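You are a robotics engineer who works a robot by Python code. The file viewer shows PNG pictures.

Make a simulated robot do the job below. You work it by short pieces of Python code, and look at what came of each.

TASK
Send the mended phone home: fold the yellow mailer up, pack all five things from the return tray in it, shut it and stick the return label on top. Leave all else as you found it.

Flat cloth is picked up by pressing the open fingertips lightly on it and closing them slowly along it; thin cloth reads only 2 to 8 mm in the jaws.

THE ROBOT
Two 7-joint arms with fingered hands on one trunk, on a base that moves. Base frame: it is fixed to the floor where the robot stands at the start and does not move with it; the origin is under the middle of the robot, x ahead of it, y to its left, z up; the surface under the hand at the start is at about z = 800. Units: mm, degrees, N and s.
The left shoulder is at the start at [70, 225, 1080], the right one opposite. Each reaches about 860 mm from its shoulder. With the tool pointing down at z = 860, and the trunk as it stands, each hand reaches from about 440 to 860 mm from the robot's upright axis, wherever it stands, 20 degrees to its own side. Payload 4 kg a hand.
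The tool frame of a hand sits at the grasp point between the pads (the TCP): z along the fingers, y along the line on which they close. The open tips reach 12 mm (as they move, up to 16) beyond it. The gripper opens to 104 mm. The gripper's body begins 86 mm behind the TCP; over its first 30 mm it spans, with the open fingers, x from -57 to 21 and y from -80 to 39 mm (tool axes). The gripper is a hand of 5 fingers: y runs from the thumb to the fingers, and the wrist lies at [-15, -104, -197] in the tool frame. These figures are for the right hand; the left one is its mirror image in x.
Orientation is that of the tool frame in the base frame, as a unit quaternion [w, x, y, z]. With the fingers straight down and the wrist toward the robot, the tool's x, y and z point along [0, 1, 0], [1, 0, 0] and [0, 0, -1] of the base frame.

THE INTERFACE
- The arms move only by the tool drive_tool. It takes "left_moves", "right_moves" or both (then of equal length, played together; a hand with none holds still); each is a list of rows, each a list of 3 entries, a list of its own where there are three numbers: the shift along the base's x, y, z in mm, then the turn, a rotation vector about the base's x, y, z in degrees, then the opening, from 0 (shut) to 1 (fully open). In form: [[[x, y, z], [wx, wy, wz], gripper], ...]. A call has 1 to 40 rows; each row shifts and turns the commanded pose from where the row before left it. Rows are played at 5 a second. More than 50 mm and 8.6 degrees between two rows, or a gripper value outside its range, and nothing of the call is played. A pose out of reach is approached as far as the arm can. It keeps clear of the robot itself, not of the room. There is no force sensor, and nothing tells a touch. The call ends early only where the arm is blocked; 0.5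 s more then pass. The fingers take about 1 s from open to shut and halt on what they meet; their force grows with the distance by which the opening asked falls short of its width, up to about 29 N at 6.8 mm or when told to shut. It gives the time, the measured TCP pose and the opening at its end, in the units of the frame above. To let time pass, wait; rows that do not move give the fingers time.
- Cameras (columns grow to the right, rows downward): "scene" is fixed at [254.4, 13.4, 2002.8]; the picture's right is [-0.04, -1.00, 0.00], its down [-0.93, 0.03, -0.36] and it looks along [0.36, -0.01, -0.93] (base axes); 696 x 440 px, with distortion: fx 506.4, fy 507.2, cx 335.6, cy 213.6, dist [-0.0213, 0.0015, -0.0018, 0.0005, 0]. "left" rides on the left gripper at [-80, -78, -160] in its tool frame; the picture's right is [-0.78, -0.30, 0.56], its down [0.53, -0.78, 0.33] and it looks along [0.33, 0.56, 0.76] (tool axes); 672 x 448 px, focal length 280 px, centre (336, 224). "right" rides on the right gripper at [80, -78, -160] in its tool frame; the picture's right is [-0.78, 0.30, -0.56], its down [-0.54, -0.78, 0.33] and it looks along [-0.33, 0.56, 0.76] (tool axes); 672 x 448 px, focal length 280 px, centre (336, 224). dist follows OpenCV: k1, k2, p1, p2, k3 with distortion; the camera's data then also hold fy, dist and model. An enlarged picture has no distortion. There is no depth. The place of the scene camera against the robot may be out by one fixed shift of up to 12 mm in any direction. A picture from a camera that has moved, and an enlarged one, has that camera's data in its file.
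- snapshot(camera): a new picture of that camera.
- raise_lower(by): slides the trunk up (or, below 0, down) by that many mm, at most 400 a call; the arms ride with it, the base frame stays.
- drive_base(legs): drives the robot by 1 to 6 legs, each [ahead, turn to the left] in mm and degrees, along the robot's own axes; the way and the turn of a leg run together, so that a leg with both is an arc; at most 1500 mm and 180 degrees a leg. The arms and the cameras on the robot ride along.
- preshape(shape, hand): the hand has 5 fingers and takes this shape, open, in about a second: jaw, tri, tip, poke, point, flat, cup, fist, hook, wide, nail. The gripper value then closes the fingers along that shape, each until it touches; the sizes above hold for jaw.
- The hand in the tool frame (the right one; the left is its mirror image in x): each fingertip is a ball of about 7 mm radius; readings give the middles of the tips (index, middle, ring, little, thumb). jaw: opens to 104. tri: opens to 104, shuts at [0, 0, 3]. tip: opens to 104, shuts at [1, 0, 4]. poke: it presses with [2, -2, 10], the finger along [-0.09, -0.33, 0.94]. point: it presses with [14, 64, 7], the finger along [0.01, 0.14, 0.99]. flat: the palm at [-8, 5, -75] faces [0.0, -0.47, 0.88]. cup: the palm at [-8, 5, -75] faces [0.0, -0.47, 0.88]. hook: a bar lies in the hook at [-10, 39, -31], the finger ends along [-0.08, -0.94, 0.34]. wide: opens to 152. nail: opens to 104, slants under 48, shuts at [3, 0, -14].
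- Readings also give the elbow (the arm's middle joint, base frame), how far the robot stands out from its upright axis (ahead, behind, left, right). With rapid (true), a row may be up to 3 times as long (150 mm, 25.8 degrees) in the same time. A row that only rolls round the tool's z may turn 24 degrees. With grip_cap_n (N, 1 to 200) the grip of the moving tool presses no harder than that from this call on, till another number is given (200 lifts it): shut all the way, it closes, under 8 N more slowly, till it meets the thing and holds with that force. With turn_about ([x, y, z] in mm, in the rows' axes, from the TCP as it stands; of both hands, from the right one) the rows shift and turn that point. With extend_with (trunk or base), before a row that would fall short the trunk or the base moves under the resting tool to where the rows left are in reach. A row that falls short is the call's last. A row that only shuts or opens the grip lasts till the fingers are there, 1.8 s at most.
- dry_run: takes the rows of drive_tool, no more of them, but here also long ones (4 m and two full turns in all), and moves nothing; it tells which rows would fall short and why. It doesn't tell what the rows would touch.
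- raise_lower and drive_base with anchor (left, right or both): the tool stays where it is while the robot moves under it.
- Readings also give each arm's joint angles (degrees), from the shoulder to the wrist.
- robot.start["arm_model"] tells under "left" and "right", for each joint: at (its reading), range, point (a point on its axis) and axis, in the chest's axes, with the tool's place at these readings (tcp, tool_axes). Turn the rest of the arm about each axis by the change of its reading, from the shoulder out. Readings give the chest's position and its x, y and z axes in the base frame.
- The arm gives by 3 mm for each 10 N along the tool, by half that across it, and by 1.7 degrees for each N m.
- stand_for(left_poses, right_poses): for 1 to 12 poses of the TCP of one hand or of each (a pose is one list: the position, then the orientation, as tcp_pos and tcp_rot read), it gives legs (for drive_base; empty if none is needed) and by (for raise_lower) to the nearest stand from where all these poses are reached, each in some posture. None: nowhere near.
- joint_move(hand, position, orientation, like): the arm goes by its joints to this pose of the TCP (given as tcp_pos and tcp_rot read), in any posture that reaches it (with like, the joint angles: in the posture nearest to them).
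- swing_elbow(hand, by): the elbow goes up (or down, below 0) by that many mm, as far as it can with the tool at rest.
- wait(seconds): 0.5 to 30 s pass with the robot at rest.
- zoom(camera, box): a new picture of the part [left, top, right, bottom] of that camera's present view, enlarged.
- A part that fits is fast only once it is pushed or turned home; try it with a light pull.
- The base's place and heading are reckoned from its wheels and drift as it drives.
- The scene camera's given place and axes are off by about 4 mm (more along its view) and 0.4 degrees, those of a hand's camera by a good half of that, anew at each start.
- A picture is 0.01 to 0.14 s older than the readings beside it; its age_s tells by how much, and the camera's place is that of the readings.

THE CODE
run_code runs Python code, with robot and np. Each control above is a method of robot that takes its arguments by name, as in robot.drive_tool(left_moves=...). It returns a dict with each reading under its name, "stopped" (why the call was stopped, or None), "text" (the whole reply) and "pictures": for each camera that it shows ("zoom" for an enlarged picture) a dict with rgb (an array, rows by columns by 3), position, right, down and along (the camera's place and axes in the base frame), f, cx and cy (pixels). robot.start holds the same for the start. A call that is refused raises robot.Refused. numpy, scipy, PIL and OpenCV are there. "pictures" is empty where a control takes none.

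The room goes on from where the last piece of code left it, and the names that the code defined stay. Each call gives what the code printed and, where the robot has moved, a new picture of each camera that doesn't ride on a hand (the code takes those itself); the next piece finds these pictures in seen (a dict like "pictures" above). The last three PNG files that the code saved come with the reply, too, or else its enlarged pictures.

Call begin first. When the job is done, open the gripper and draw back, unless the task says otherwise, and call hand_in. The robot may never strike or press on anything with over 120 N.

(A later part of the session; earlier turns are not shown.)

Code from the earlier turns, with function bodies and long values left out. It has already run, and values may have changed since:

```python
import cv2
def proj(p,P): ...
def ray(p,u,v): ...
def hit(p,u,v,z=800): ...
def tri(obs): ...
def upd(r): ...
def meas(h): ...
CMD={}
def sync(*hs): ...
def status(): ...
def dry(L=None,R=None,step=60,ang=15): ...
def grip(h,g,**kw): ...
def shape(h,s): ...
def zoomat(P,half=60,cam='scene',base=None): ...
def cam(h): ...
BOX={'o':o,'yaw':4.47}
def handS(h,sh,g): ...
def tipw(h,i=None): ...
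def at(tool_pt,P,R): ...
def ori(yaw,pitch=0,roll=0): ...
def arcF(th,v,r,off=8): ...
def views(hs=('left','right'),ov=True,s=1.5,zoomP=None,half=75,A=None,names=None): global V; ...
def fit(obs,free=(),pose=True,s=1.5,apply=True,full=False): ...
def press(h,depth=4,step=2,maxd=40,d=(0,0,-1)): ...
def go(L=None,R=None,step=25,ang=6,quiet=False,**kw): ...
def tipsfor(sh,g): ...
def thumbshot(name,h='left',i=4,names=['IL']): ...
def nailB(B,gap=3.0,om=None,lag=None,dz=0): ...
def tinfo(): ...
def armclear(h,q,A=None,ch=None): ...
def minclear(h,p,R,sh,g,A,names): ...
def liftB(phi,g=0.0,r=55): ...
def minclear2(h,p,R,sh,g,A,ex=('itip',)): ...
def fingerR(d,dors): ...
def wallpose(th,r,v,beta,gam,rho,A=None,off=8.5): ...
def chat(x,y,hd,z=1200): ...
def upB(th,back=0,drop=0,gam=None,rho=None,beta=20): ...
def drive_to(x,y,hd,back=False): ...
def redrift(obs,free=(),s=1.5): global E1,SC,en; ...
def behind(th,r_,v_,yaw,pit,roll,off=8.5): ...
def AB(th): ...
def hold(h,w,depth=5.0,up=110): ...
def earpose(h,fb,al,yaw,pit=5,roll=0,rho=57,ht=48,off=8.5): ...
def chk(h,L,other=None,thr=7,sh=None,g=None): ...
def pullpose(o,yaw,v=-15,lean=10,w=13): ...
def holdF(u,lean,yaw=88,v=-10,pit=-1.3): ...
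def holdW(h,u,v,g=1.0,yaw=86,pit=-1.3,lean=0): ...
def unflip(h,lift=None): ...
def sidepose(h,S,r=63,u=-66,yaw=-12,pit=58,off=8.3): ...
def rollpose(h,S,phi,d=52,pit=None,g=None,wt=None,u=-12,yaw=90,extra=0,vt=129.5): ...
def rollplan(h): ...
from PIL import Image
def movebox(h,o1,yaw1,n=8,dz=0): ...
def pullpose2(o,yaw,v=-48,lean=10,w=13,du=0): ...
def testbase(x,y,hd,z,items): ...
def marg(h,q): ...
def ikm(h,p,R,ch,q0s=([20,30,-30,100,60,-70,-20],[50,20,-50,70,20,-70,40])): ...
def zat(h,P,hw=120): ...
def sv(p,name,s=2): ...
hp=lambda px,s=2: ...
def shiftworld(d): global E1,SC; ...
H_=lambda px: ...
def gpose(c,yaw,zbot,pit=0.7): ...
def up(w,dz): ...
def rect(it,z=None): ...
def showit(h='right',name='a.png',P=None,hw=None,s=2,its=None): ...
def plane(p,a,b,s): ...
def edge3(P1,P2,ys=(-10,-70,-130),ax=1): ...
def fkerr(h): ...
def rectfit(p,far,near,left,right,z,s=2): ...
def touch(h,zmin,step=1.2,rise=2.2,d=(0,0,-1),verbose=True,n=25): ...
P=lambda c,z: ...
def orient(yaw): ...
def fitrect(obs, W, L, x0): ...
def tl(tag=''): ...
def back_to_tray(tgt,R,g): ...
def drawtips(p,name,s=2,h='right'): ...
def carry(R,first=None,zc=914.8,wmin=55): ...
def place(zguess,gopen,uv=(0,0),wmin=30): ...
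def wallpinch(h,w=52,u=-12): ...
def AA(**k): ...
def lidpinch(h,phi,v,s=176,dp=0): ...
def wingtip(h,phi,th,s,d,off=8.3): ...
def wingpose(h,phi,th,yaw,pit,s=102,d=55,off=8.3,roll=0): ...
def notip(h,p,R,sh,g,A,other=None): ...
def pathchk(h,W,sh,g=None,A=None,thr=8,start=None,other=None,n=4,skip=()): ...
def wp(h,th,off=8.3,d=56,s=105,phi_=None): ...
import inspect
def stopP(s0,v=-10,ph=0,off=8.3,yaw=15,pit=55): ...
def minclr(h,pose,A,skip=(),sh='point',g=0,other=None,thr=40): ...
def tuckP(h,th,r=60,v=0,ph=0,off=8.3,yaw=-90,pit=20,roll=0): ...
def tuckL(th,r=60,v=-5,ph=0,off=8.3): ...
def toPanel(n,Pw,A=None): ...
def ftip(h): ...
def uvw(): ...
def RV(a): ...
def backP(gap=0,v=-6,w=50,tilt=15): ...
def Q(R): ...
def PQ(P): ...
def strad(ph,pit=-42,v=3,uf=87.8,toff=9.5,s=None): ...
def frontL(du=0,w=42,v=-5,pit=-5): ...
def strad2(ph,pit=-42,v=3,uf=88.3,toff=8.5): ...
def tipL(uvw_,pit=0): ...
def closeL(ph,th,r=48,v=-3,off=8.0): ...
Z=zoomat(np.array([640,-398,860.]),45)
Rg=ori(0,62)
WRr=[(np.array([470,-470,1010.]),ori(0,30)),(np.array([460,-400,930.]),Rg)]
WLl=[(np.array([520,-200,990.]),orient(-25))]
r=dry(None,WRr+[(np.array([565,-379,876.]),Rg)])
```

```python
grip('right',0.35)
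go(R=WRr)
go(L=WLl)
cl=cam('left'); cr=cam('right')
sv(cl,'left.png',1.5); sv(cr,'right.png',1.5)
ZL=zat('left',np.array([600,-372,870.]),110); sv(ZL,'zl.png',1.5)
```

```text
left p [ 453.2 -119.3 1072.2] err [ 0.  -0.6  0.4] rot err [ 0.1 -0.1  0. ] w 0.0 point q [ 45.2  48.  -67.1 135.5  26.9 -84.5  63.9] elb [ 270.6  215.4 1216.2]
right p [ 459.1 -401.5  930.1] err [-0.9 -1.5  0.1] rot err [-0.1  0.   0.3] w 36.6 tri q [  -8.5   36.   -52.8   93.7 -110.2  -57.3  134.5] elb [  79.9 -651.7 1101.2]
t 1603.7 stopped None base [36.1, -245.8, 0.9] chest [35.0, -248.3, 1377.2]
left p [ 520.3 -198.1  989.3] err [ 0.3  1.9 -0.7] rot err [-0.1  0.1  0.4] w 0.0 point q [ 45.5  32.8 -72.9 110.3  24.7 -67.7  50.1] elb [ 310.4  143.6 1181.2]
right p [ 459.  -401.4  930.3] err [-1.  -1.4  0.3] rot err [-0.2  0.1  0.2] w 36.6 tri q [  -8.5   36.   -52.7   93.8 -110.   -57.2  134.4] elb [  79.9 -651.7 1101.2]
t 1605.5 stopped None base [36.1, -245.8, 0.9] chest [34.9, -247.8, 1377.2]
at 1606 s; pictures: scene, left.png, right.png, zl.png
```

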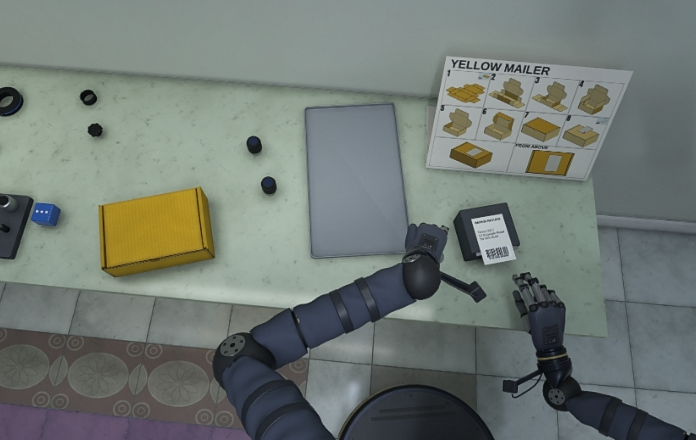

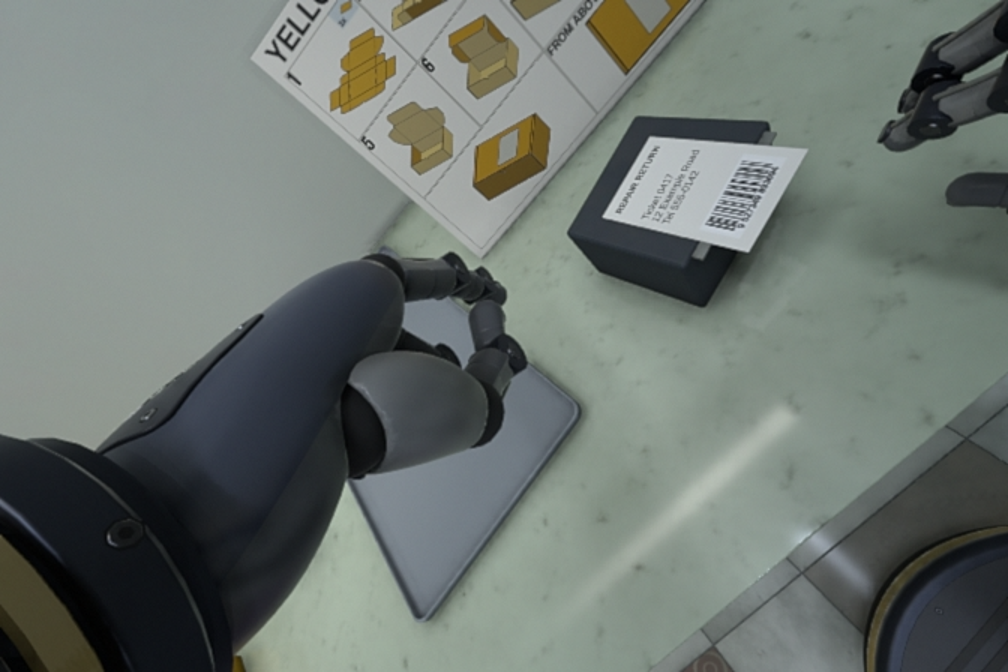

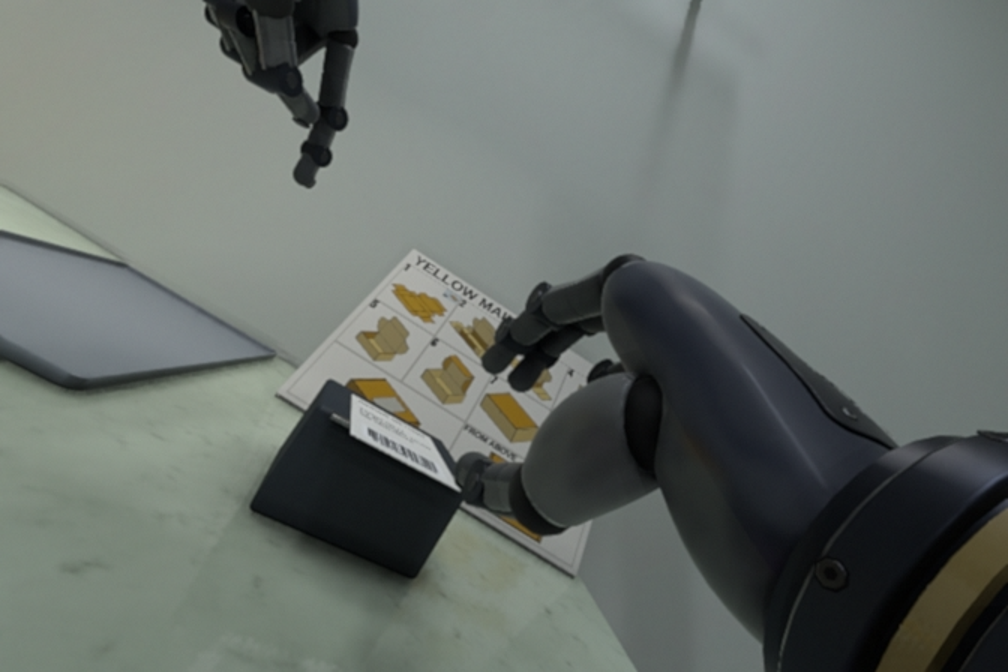

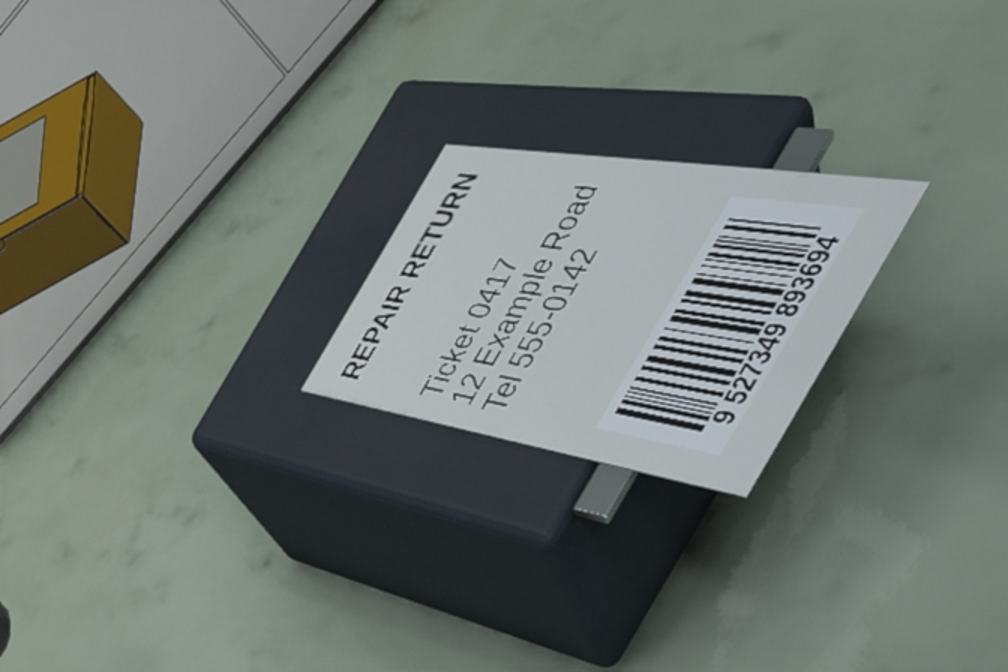

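```python
ZR=zat('right',np.array([590,-374,872.]),70); sv(ZR,'zr.png',1.5)
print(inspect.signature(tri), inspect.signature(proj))
```

```text
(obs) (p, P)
at 1606 s; pictures: zr.png
```

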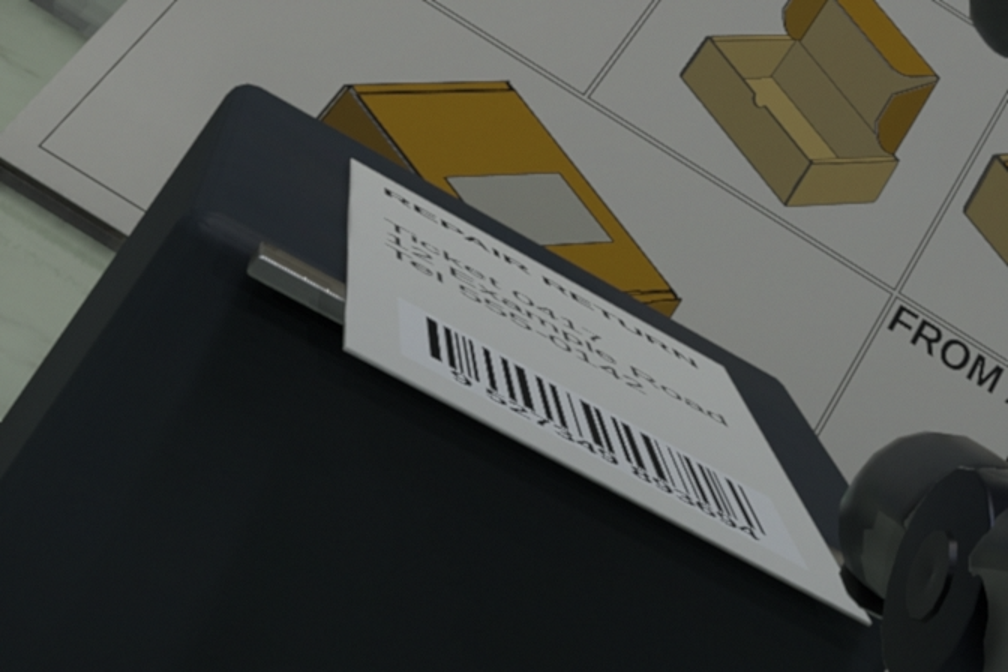

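```python
def tri2(obs,s=1.5):
    A=np.zeros((3,3));b=np.zeros(3);L=[]
    for c,(u,v) in obs:
        d=ray(c,(u+0.5)/s-0.5,(v+0.5)/s-0.5); M=np.eye(3)-np.outer(d,d); A+=M; b+=M@c['position']; L.append((M,c['position']))
    X=np.linalg.solve(A,b); return X,[round(float(np.linalg.norm(M@(X-p))),1) for M,p in L]
C={}
for n,a,b in [('FL',(302,390),(352,158)),('FR',(446,144),(723,366)),('NR',(929,182),(871,622)),('NL',(747,497),(345,347)),('barL',(608,517),(256,256))]:
    X,e=tri2([(ZL,a),(ZR,b)]); C[n]=X; print(n,np.round(X,1),e)
ax=(C['FL']+C['FR']-C['NL']-C['NR'])/2; print('len',np.linalg.norm(ax),'yaw',np.degrees(np.arctan2(ax[1],ax[0])),'width',np.linalg.norm(C['NL']-C['NR']),np.linalg.norm(C['FL']-C['FR']))
LN=(C['NL']+C['NR'])/2; la=ax/np.linalg.norm(ax); print(LN,'bar at',(C['barL']-LN)@la)
print(np.round((np.array(tipw('right'))-meas('right')[0])@meas('right')[1],1))
print(np.round(np.array(tipsfor('tri',0.0)),1)); print(np.round(np.array(tipsfor('tri',0.2)),1))
```

```text
FL [ 639.1 -338.6  875.4] [0.0, 0.0]
FR [ 649.1 -414.9  875. ] [0.0, 0.0]
NR [ 535.2 -429.4  874.9] [0.2, 0.2]
NL [ 525.2 -353.   875.1] [0.0, 0.0]
barL [ 547.7 -338.   874.2] [0.4, 0.4]
len 114.81739290213653 yaw 7.229890793125409 width 77.0958975606197 76.91127075256566
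[ 530.2 -391.2  875. ] bar at 24.045867438346118
[[  8.2  25.1   3.7]
 [ -8.5  24.3   3.5]
 [-24.2  -7.4 -54.8]
 [-36.1  -7.6 -61.1]
 [  0.  -26.5   2.9]]
[[  6.   6.   4.]
 [-11.   6.   4.]
 [-25.  -7. -55.]
 [-37.  -8. -61.]
 [  0.  -8.   3.]]
[[  6.   16.5   3.8]
 [-11.   16.6   4. ]
 [-25.   -7.  -55. ]
 [-37.   -8.  -61. ]
 [  0.  -18.2   2.8]]
at 1606 s; pictures: none, as the robot has not moved
```

```python
lyaw=np.degrees(np.arctan2(la[1],la[0])); la=np.array([np.cos(np.radians(lyaw)),np.sin(np.radians(lyaw)),0])
Rg=ori(lyaw-BOX['yaw'],70)
MID=np.array([0,-0.5,3.3])
def labP(d,dz=0): return at(MID,np.array([LN[0],LN[1],875.0+dz])+la*d,Rg)
grip('right',0.25)
W=[labP(-55,25),labP(-30,0),labP(-12,0)]
r=dry(None,W+[labP(12.5),labP(12.5,60)])
S,lab=handS('right','tri',0.25); a=labP(12.5); Cw=a[0]+S[:,:3]@a[1].T
edge=lambda y: 496+(y-202)*60/485-27
dd=np.where(Cw[:,0]>edge(Cw[:,1]),Cw[:,2]-801.5,np.hypot(Cw[:,0]-edge(Cw[:,1]),np.maximum(Cw[:,2]-801.5,0)))-S[:,3]
print('table clearance',dd.min(),lab[np.argmin(dd)])
go(R=W,step=12)
ZR=zat('right',LN+la*5,45); sv(ZR,'zr.png',1.5)
ZL=zat('left',LN+la*5,90); sv(ZL,'zl.png',1.5)
```

```text
5 every row is in reach
right fingertips at the last pose, as now bent (base frame): [[549.0, -381.0, 952.0], [550.0, -399.0, 952.0], [488.0, -423.0, 949.0], [484.0, -435.0, 950.0], [536.0, -391.0, 919.0]]
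table clearance 21.679463824788307 wrist
left p [ 520.4 -198.   989.3] err [ 0.4  2.  -0.7] rot err [-0.1  0.1  0.4] w 0.0 point q [ 45.5  32.9 -72.9 110.4  24.7 -67.7  50.2] elb [ 311.1  146.  1180.3]
right p [ 516.7 -394.9  877.2] err [ 1.3 -1.8  0.6] rot err [ 0.1 -0.1 -0.1] w 25.6 tri q [   4.1   22.9  -57.3   63.  -119.9  -69.   151.2] elb [ 140.  -583.2 1066.9]
t 1608.6 stopped None base [36.1, -245.8, 0.9] chest [35.2, -248.0, 1377.2]
at 1609 s; pictures: scene, zr.png, zl.png
```

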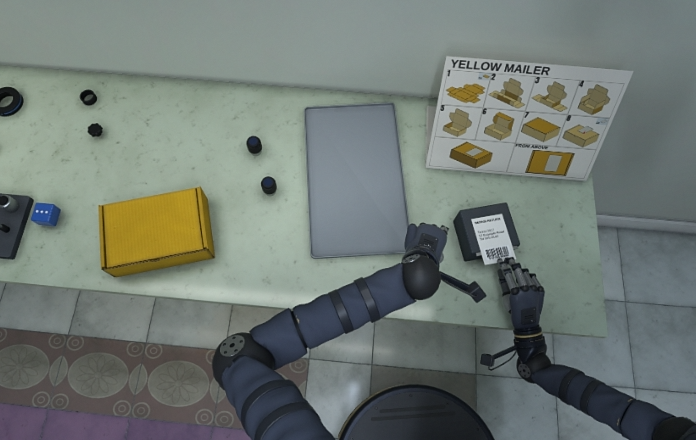

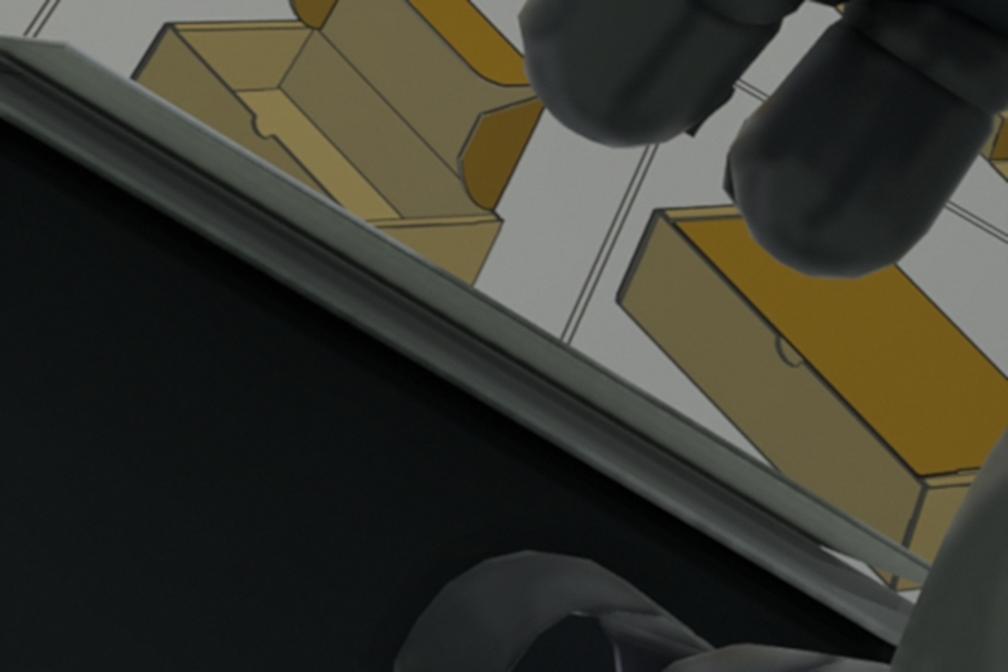

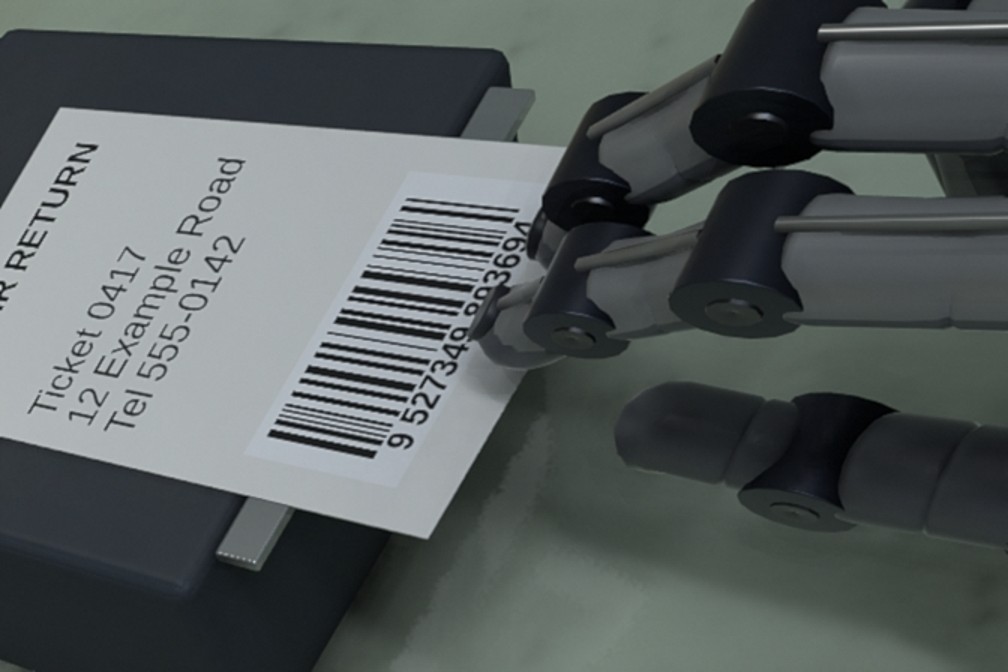

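```python
Rg=ori(lyaw-BOX['yaw'],75)
r=dry(None,[labP(-10),labP(12)])
go(R=[labP(-10),labP(12)],step=6,ang=3)
grip('right',0.1,grip_cap_n=6)
ZR=zat('right',LN+la*10,45); sv(ZR,'zr0.png',1.5)
grip('right',0,grip_cap_n=6)
status()
ZR=zat('right',LN+la*10,70); sv(ZR,'zr.png',1.5)
ZL=zat('left',LN+la*45,110); sv(ZL,'zl.png',1.5)
```

```text
2 every row is in reach
right fingertips at the last pose, as now bent (base frame): [[548.0, -381.0, 894.0], [549.0, -398.0, 894.0], [488.0, -423.0, 884.0], [483.0, -436.0, 884.0], [537.0, -392.0, 855.0]]
left p [ 520.4 -197.9  989.3] err [ 0.4  2.1 -0.7] rot err [-0.1  0.1  0.4] w 0.0 point q [ 45.5  32.9 -72.9 110.4  24.7 -67.7  50.2] elb [ 311.1  146.  1180.3]
right p [ 540.4 -391.3  875.5] err [ 1.3 -1.2 -0.8] rot err [ 0.1  0.  -0. ] w 25.6 tri q [   9.2   18.   -58.7   51.2 -122.8  -74.9  157. ] elb [ 168.4 -555.4 1063.7]
t 1610.2 stopped None base [36.1, -245.8, 0.9] chest [35.3, -248.0, 1377.2]
left p [ 520.2 -197.9  989.4] err [ 0.2  2.1 -0.6] rot err [-0.1  0.1  0.4] w 0.0 point q [ 45.5  32.9 -72.9 110.4  24.7 -67.7  50.2] elb [ 311.1  146.  1180.3]
right p [ 539.6 -392.2  876.5] err [ 0.5 -2.1  0.2] rot err [-0.1 -0.1 -0.2] w 0.1 tri q [   9.1   18.1  -58.7   51.3 -122.8  -75.   157. ] elb [ 168.4 -555.4 1063.7]
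t 1612.4 stopped None base [36.1, -245.8, 0.9] chest [35.0, -247.9, 1377.3]
at 1612 s; pictures: scene, zr0.png, zr.png, zl.png
```

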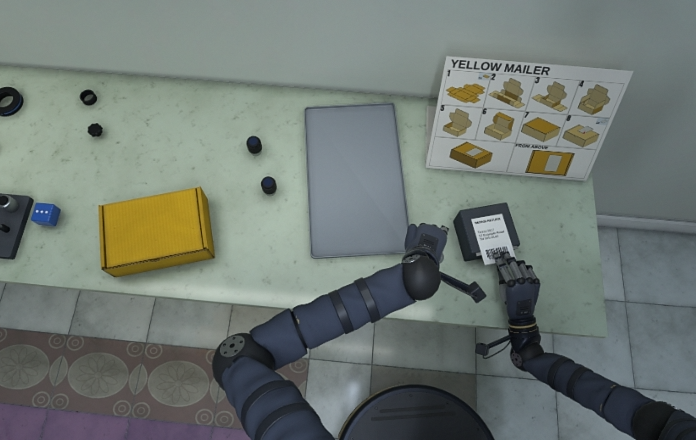

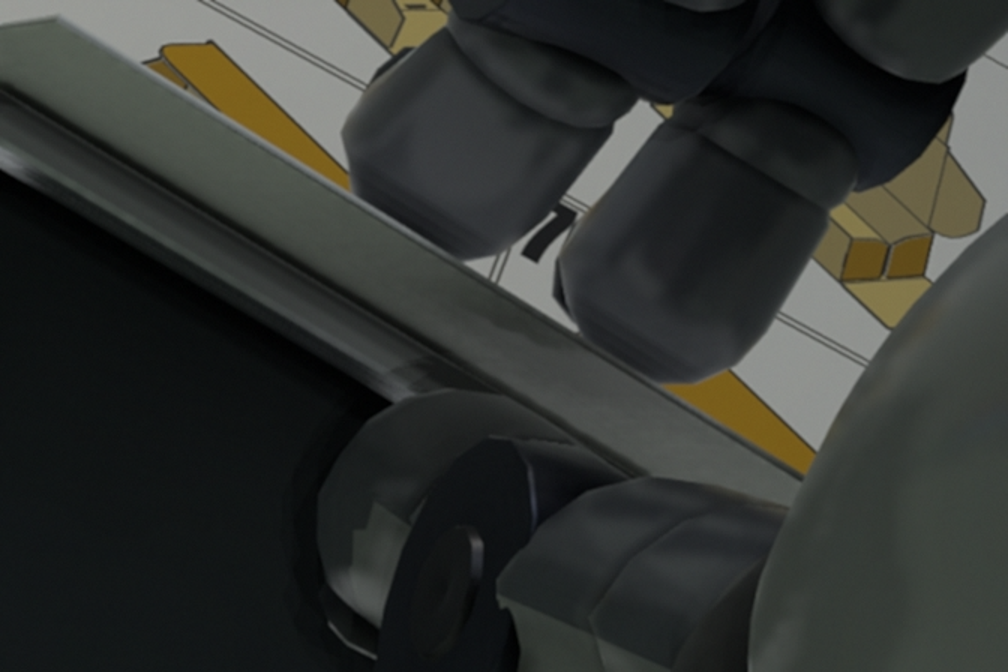

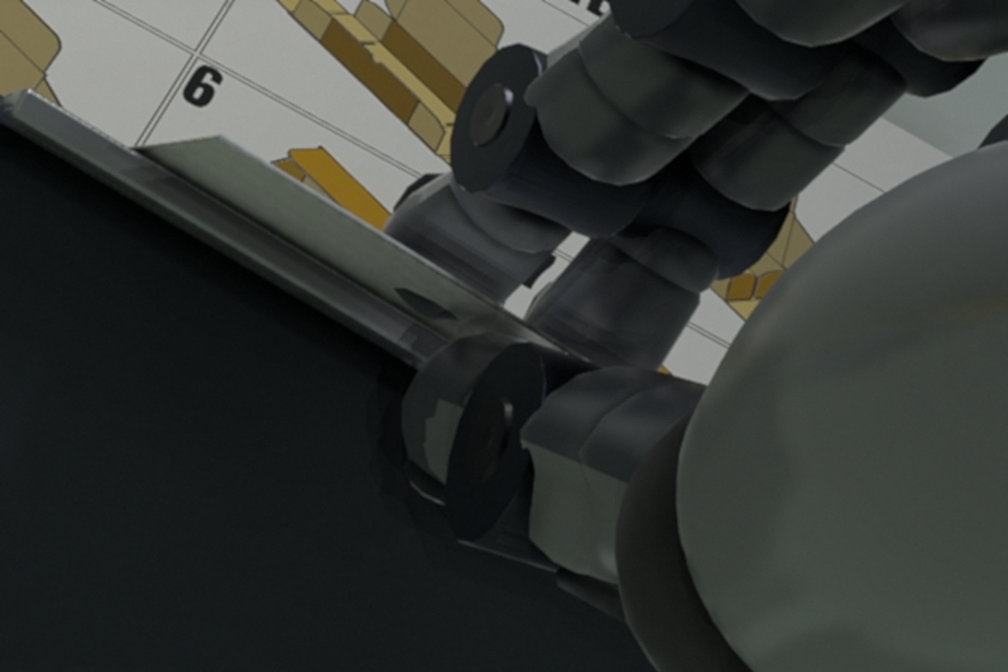

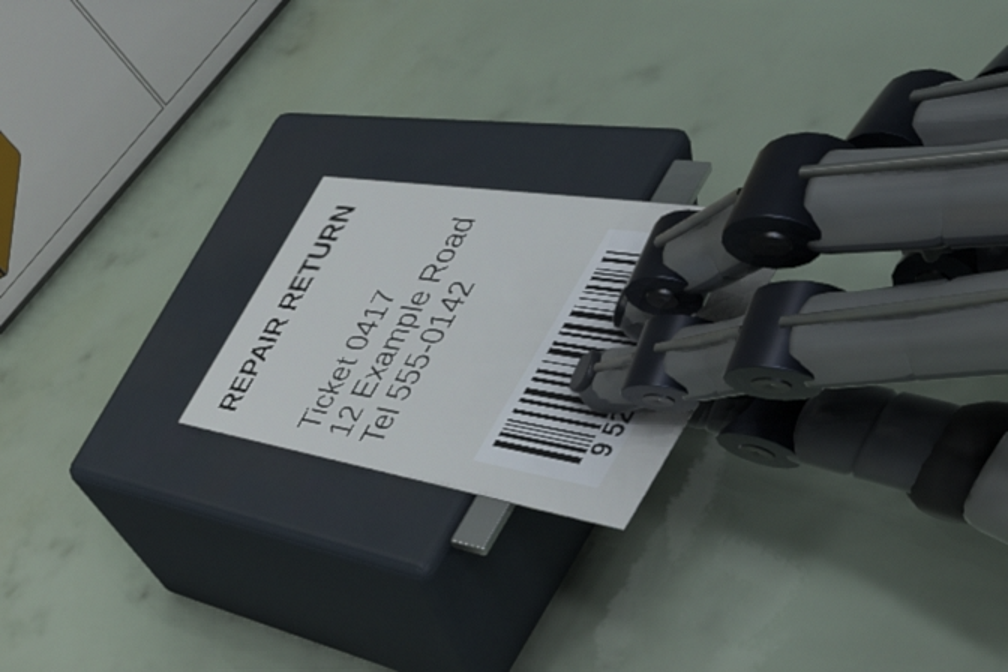

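```python
grip('right',0,grip_cap_n=12)
go(R=[labP(12,5),labP(12.5,15)],step=2.5)
ZR=zat('right',LN+la*30+np.array([0,0,10]),80); sv(ZR,'zr.png',1.5)
ZL=zat('left',LN+la*45,110); sv(ZL,'zl.png',1.5)
```

```text
left p [ 520.3 -197.9  989.4] err [ 0.3  2.1 -0.6] rot err [-0.1  0.1  0.4] w 0.0 point q [ 45.5  32.9 -72.9 110.4  24.7 -67.7  50.2] elb [ 311.1  146.  1180.3]
right p [ 541.  -390.3  889.5] err [ 1.4 -0.3 -1.8] rot err [ 0.  -0.  -0.2] w 0.1 tri q [   8.1   20.4  -58.1   57.3 -121.8  -72.7  154.1] elb [ 163.  -568.1 1064.1]
t 1615.0 stopped None base [36.1, -245.8, 0.9] chest [34.1, -246.1, 1376.7]
at 1615 s; pictures: scene, zr.png, zl.png
```

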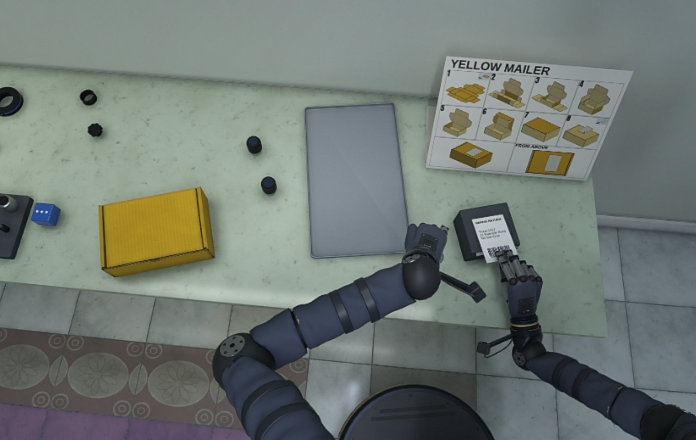

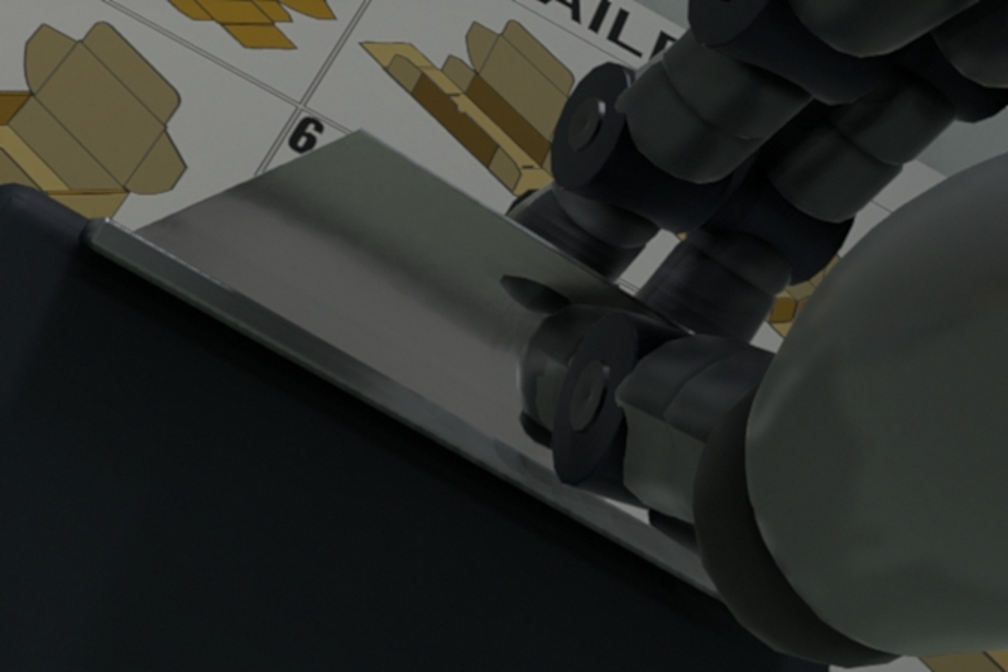

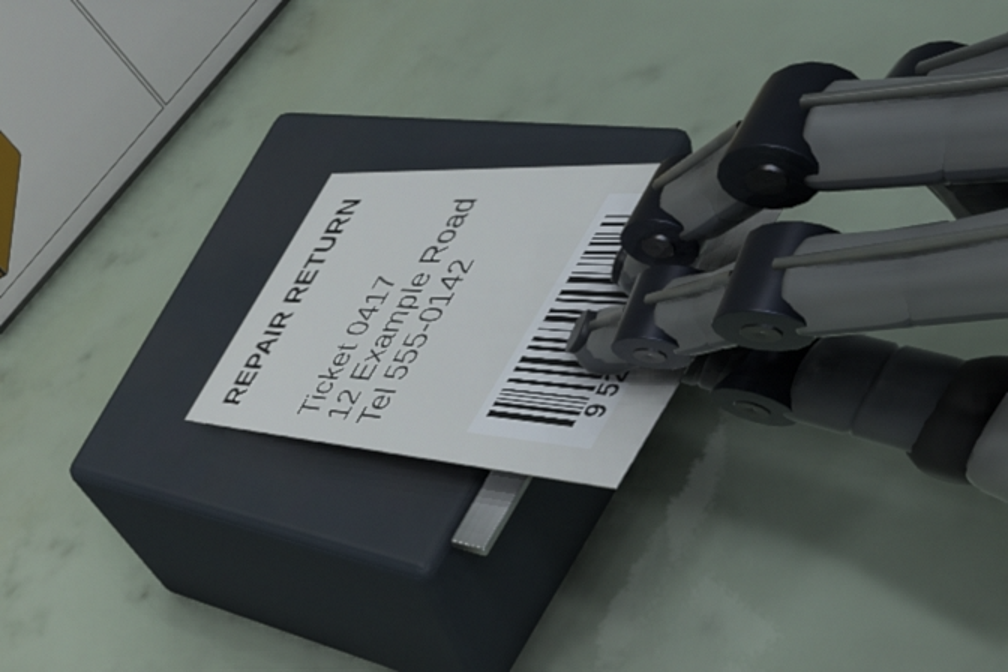

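```python
go(R=[labP(12.5,35),labP(10,60)],step=5)
status()
ZR=zat('right',LN+la*45+np.array([0,0,45]),90); sv(ZR,'zr.png',1.5)
ZL=zat('left',LN+la*50+np.array([0,0,45]),110); sv(ZL,'zl.png',1.5)
ZS=zoomat(np.array([620,-375,900.]),45); sv(ZS,'zs.png',1.5)
```

```text
left p [ 520.3 -198.   989.4] err [ 0.3  2.  -0.6] rot err [-0.1  0.1  0.4] w 0.0 point q [ 45.5  32.9 -72.9 110.4  24.7 -67.7  50.2] elb [ 311.1  146.  1180.3]
right p [ 537.  -390.7  935.2] err [-0.1 -0.4 -1.1] rot err [ 0.   0.1 -0.1] w 0.1 tri q [   5.    26.5  -56.1   73.2 -118.5  -67.   146.2] elb [ 144.6 -601.5 1076.5]
t 1617.4 stopped None base [36.1, -245.8, 0.9] chest [34.0, -246.2, 1376.7]
left p [ 520.3 -198.   989.4] err [ 0.3  2.  -0.6] rot err [-0.1  0.1  0.4] w 0.0 point q [ 45.5  32.9 -72.9 110.4  24.7 -67.7  50.2] elb [ 311.1  146.  1180.3]
right p [ 537.  -390.7  935.2] err [-0.1 -0.4 -1.1] rot err [ 0.   0.1 -0.1] w 0.1 tri q [   5.    26.5  -56.1   73.2 -118.5  -67.   146.2] elb [ 144.6 -601.5 1076.5]
t 1617.4 stopped None base [36.1, -245.8, 0.9] chest [34.0, -246.2, 1376.7]
at 1617 s; pictures: scene, zr.png, zl.png, zs.png
```

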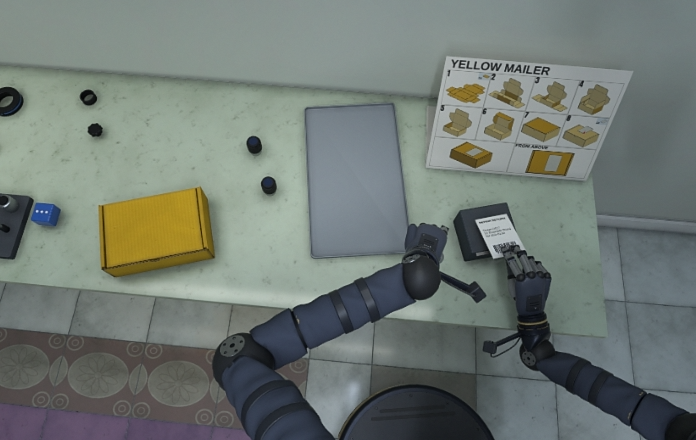

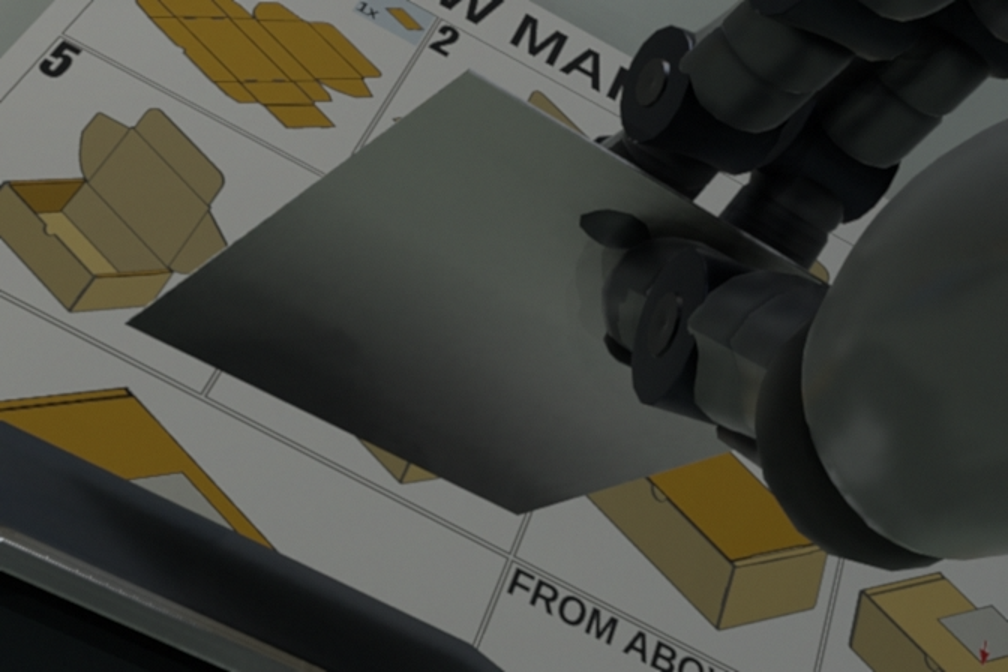

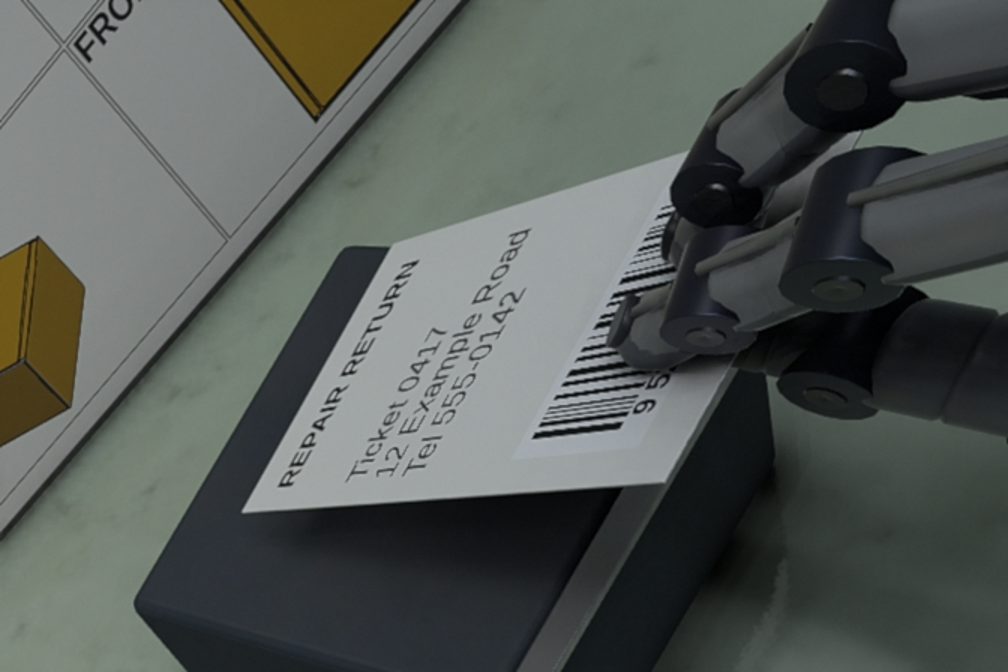

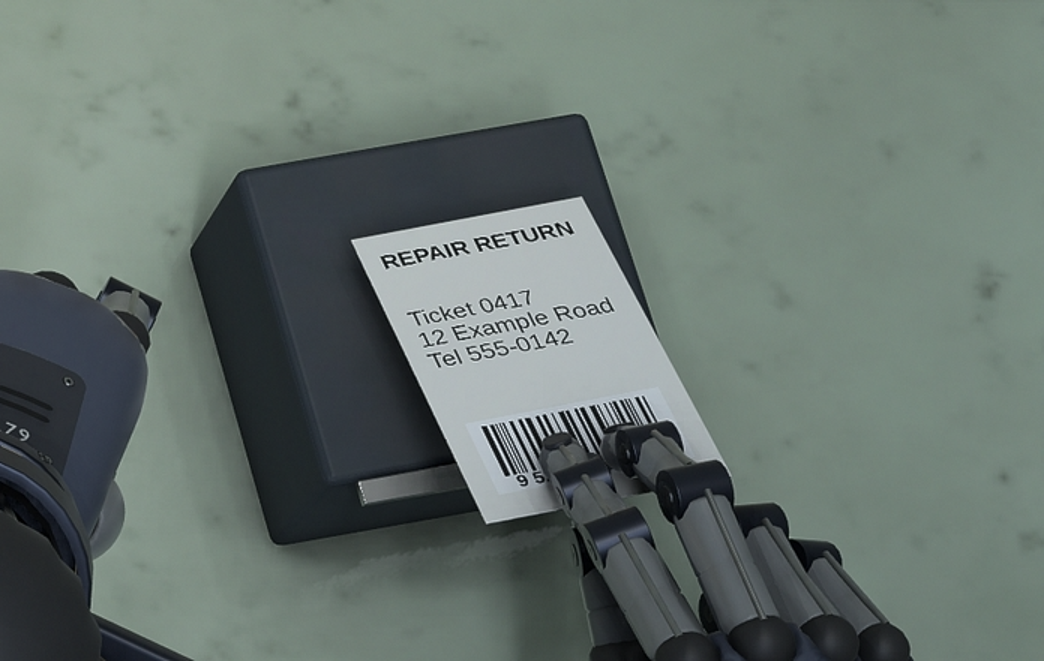

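```python
pR,RR=meas('right')
LT={}
for n,a,b in [('FL',(243,512),(127,323)),('FR',(392,245),(521,513)),('NL',(666,482),(469,69))]:
    X,e=tri2([(ZL,a),(ZR,b)]); LT[n]=(X-pR)@RR; print(n,np.round(X,1),e,np.round(LT[n],1))
LT['NR']=LT['NL']+LT['FR']-LT['FL']
print(np.linalg.norm(LT['FL']-LT['NL']),np.linalg.norm(LT['FL']-LT['FR']),LT['NR'])
go(R=[(pR+np.array([-40,-5,110]),RR)],L=[(np.array([450,-100,1070.]),orient(-10))],step=15)
def labchk():
    c=cam('right'); p,R=meas('right'); im=np.ascontiguousarray(cv2.resize(c['rgb'],None,fx=1.5,fy=1.5,interpolation=cv2.INTER_CUBIC))
    pts=np.array([(np.array(proj(c,p+R@LT[k]))[:2]+0.5)*1.5-0.5 for k in ('FL','FR','NR','NL')])
    cv2.polylines(im,[np.round(pts).astype(np.int32)],True,(255,0,255),1)
    Image.fromarray(im).save('lab.png'); return c
import cv2
from PIL import Image
c=labchk()
```

```text
FL [ 628.7 -340.5  898.2] [0.3, 0.3] [ 38.4 -10.5 103.6]
FR [ 639.5 -416.8  899.4] [1.0, 1.0] [-38.7  -8.9 104.3]
NL [ 521.6 -354.2  939.2] [0.4, 0.4] [ 38.2   1.1 -11.4]
115.59054688107751 77.06760018557331 [-38.9   2.6 -10.7]
left p [ 448.3  -99.1 1069.9] err [-1.7  0.9 -0.1] rot err [-0.3 -0.1  0.3] w 0.0 point q [ 42.6  51.5 -65.2 137.1  26.2 -83.7  65.2] elb [ 253.5  226.8 1221.8]
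right p [ 498.3 -396.6 1044.7] err [ 1.3 -0.9 -0.5] rot err [-0.1  0.  -0.2] w 0.1 tri q [  -5.1   37.6  -49.4  104.9 -110.6  -58.5  128.7] elb [  97.6 -659.2 1109.3]
t 1619.9 stopped None base [36.1, -245.8, 0.9] chest [33.7, -246.0, 1377.1]
at 1620 s; pictures: scene, lab.png
```

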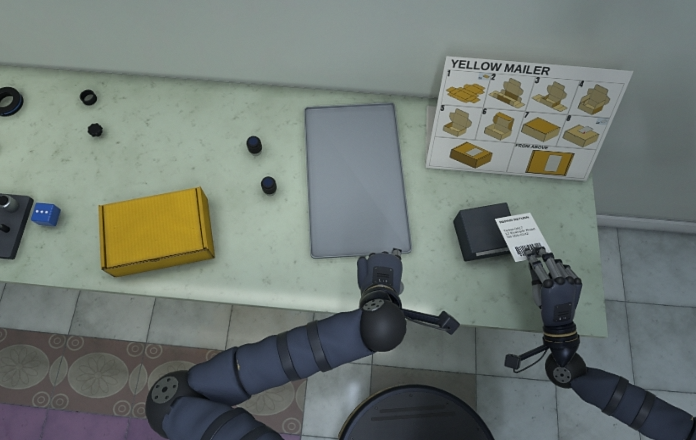

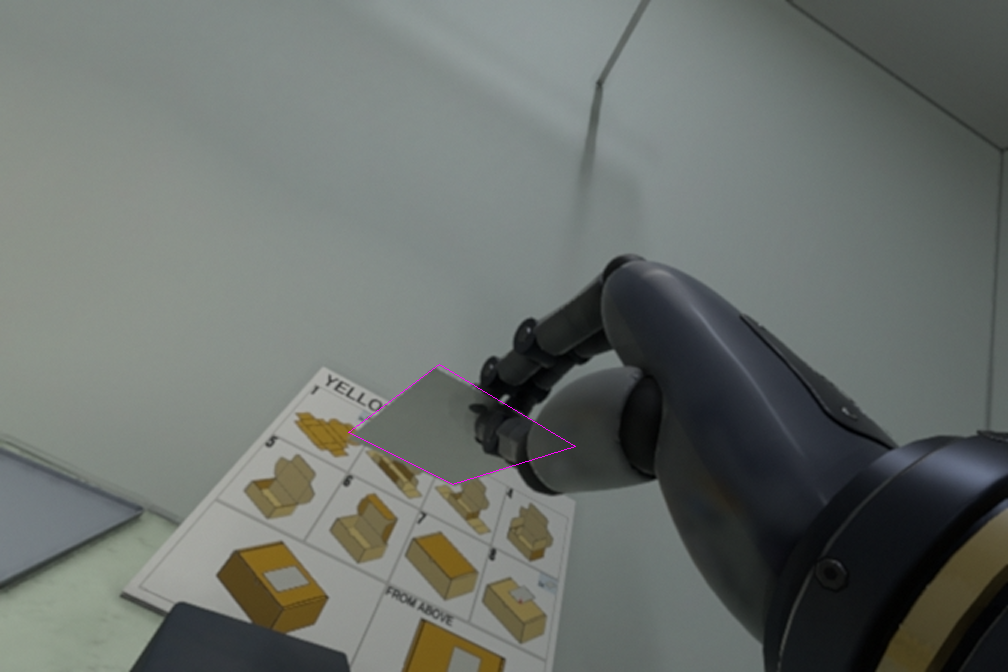

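```python
drive_to(10,500,5)
r=robot.drive_base(legs=[[70,0]]); upd(r); sync(); status()
c=labchk()
cl=cam('left'); sv(cl,'left.png',1.5)
```

```text
[[  0.  91.]
 [746.   0.]
 [  0. -87.]]
None [-21.1, 523.9, 6.3]
left p [ 448.   717.6 1069.9] err [0. 0. 0.] rot err [0. 0. 0.] w 0.0 point q [ 42.7  51.3 -65.1 136.9  26.4 -84.   64.9] elb [ 222.4 1025.1 1221.4]
right p [ 525.6  427.1 1044.8] err [0. 0. 0.] rot err [0. 0. 0.] w 0.1 tri q [  -5.1   37.6  -49.5  104.9 -110.6  -58.6  128.7] elb [ 154.   123.3 1105.3]
t 1633.5 stopped None base [49.1, 532.5, 6.1] chest [49.6, 530.2, 1377.4]
at 1633 s; pictures: scene, lab.png, left.png
```

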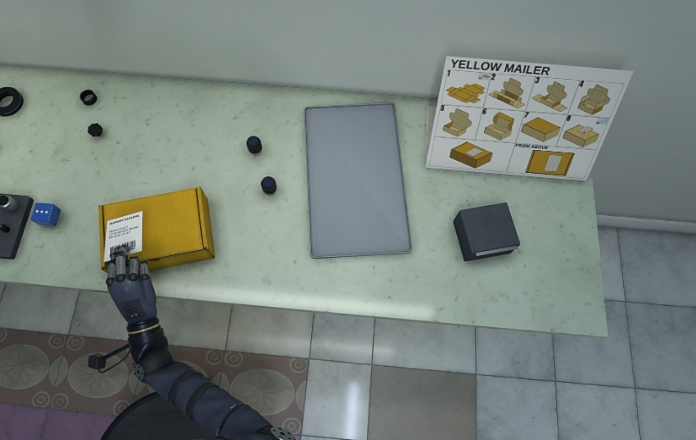

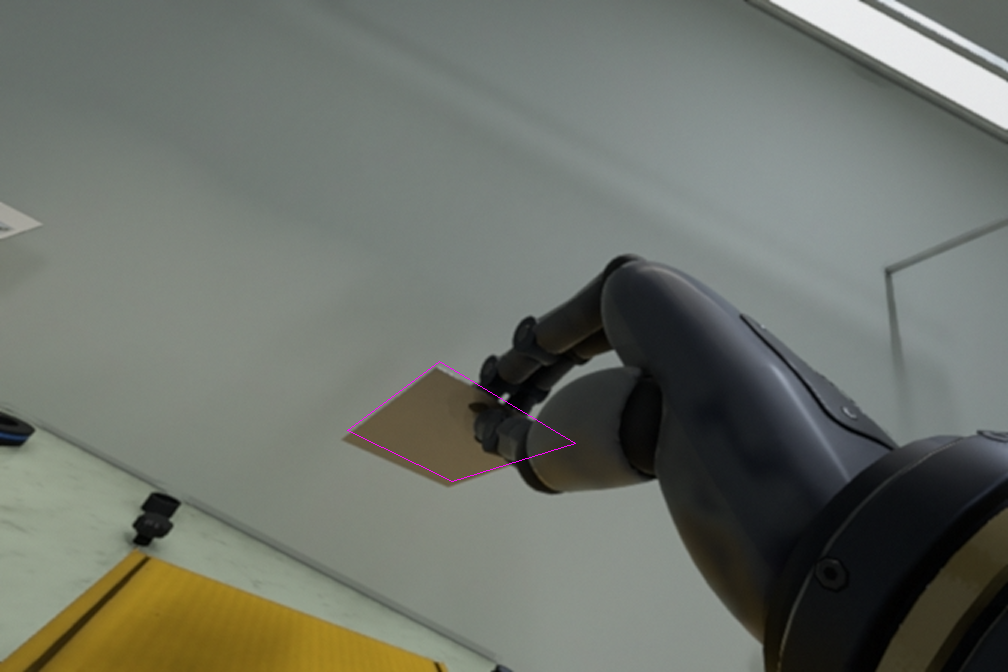

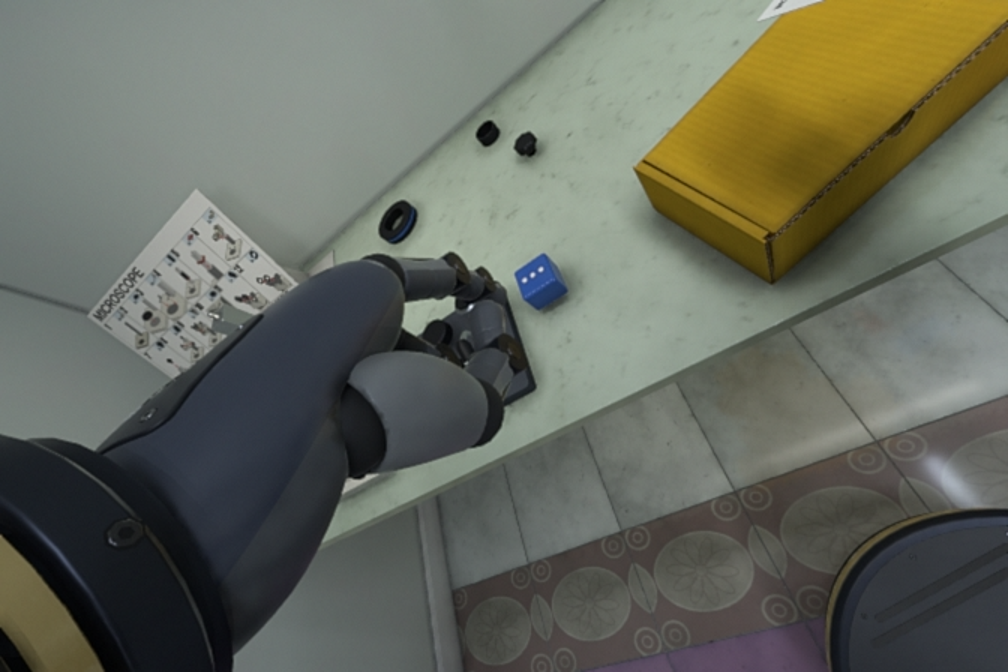

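```python
pR,RR=CMD['right']
go(L=[(np.array([620,570,1010.]),ori(-45,5))],R=[(np.array([560,385,1000.]),ori(0,62))],step=18,ang=5)
cl=cam('left'); sv(cl,'left.png',1.5); cr=cam('right'); sv(cr,'right.png',1.5)
```

```text
left p [ 619.3  569.1 1008.5] err [-0.7 -0.9 -1.5] rot err [-0.3  0.1  0.1] w 0.0 point q [ 55.1  22.7 -73.3  89.   42.5 -51.2  23.9] elb [ 340.1  899.8 1201.2]
right p [ 563.7  384.6 1000.5] err [ 3.7 -0.4  0.5] rot err [-0.2  0.2  0.1] w 0.1 tri q [ -5.4  39.5 -43.6 104.2 -94.6 -49.6 122.2] elb [ 154.2  112.6 1111.3]
t 1636.7 stopped None base [48.8, 532.5, 6.1] chest [50.1, 530.1, 1375.6]
at 1637 s; pictures: scene, left.png, right.png
```

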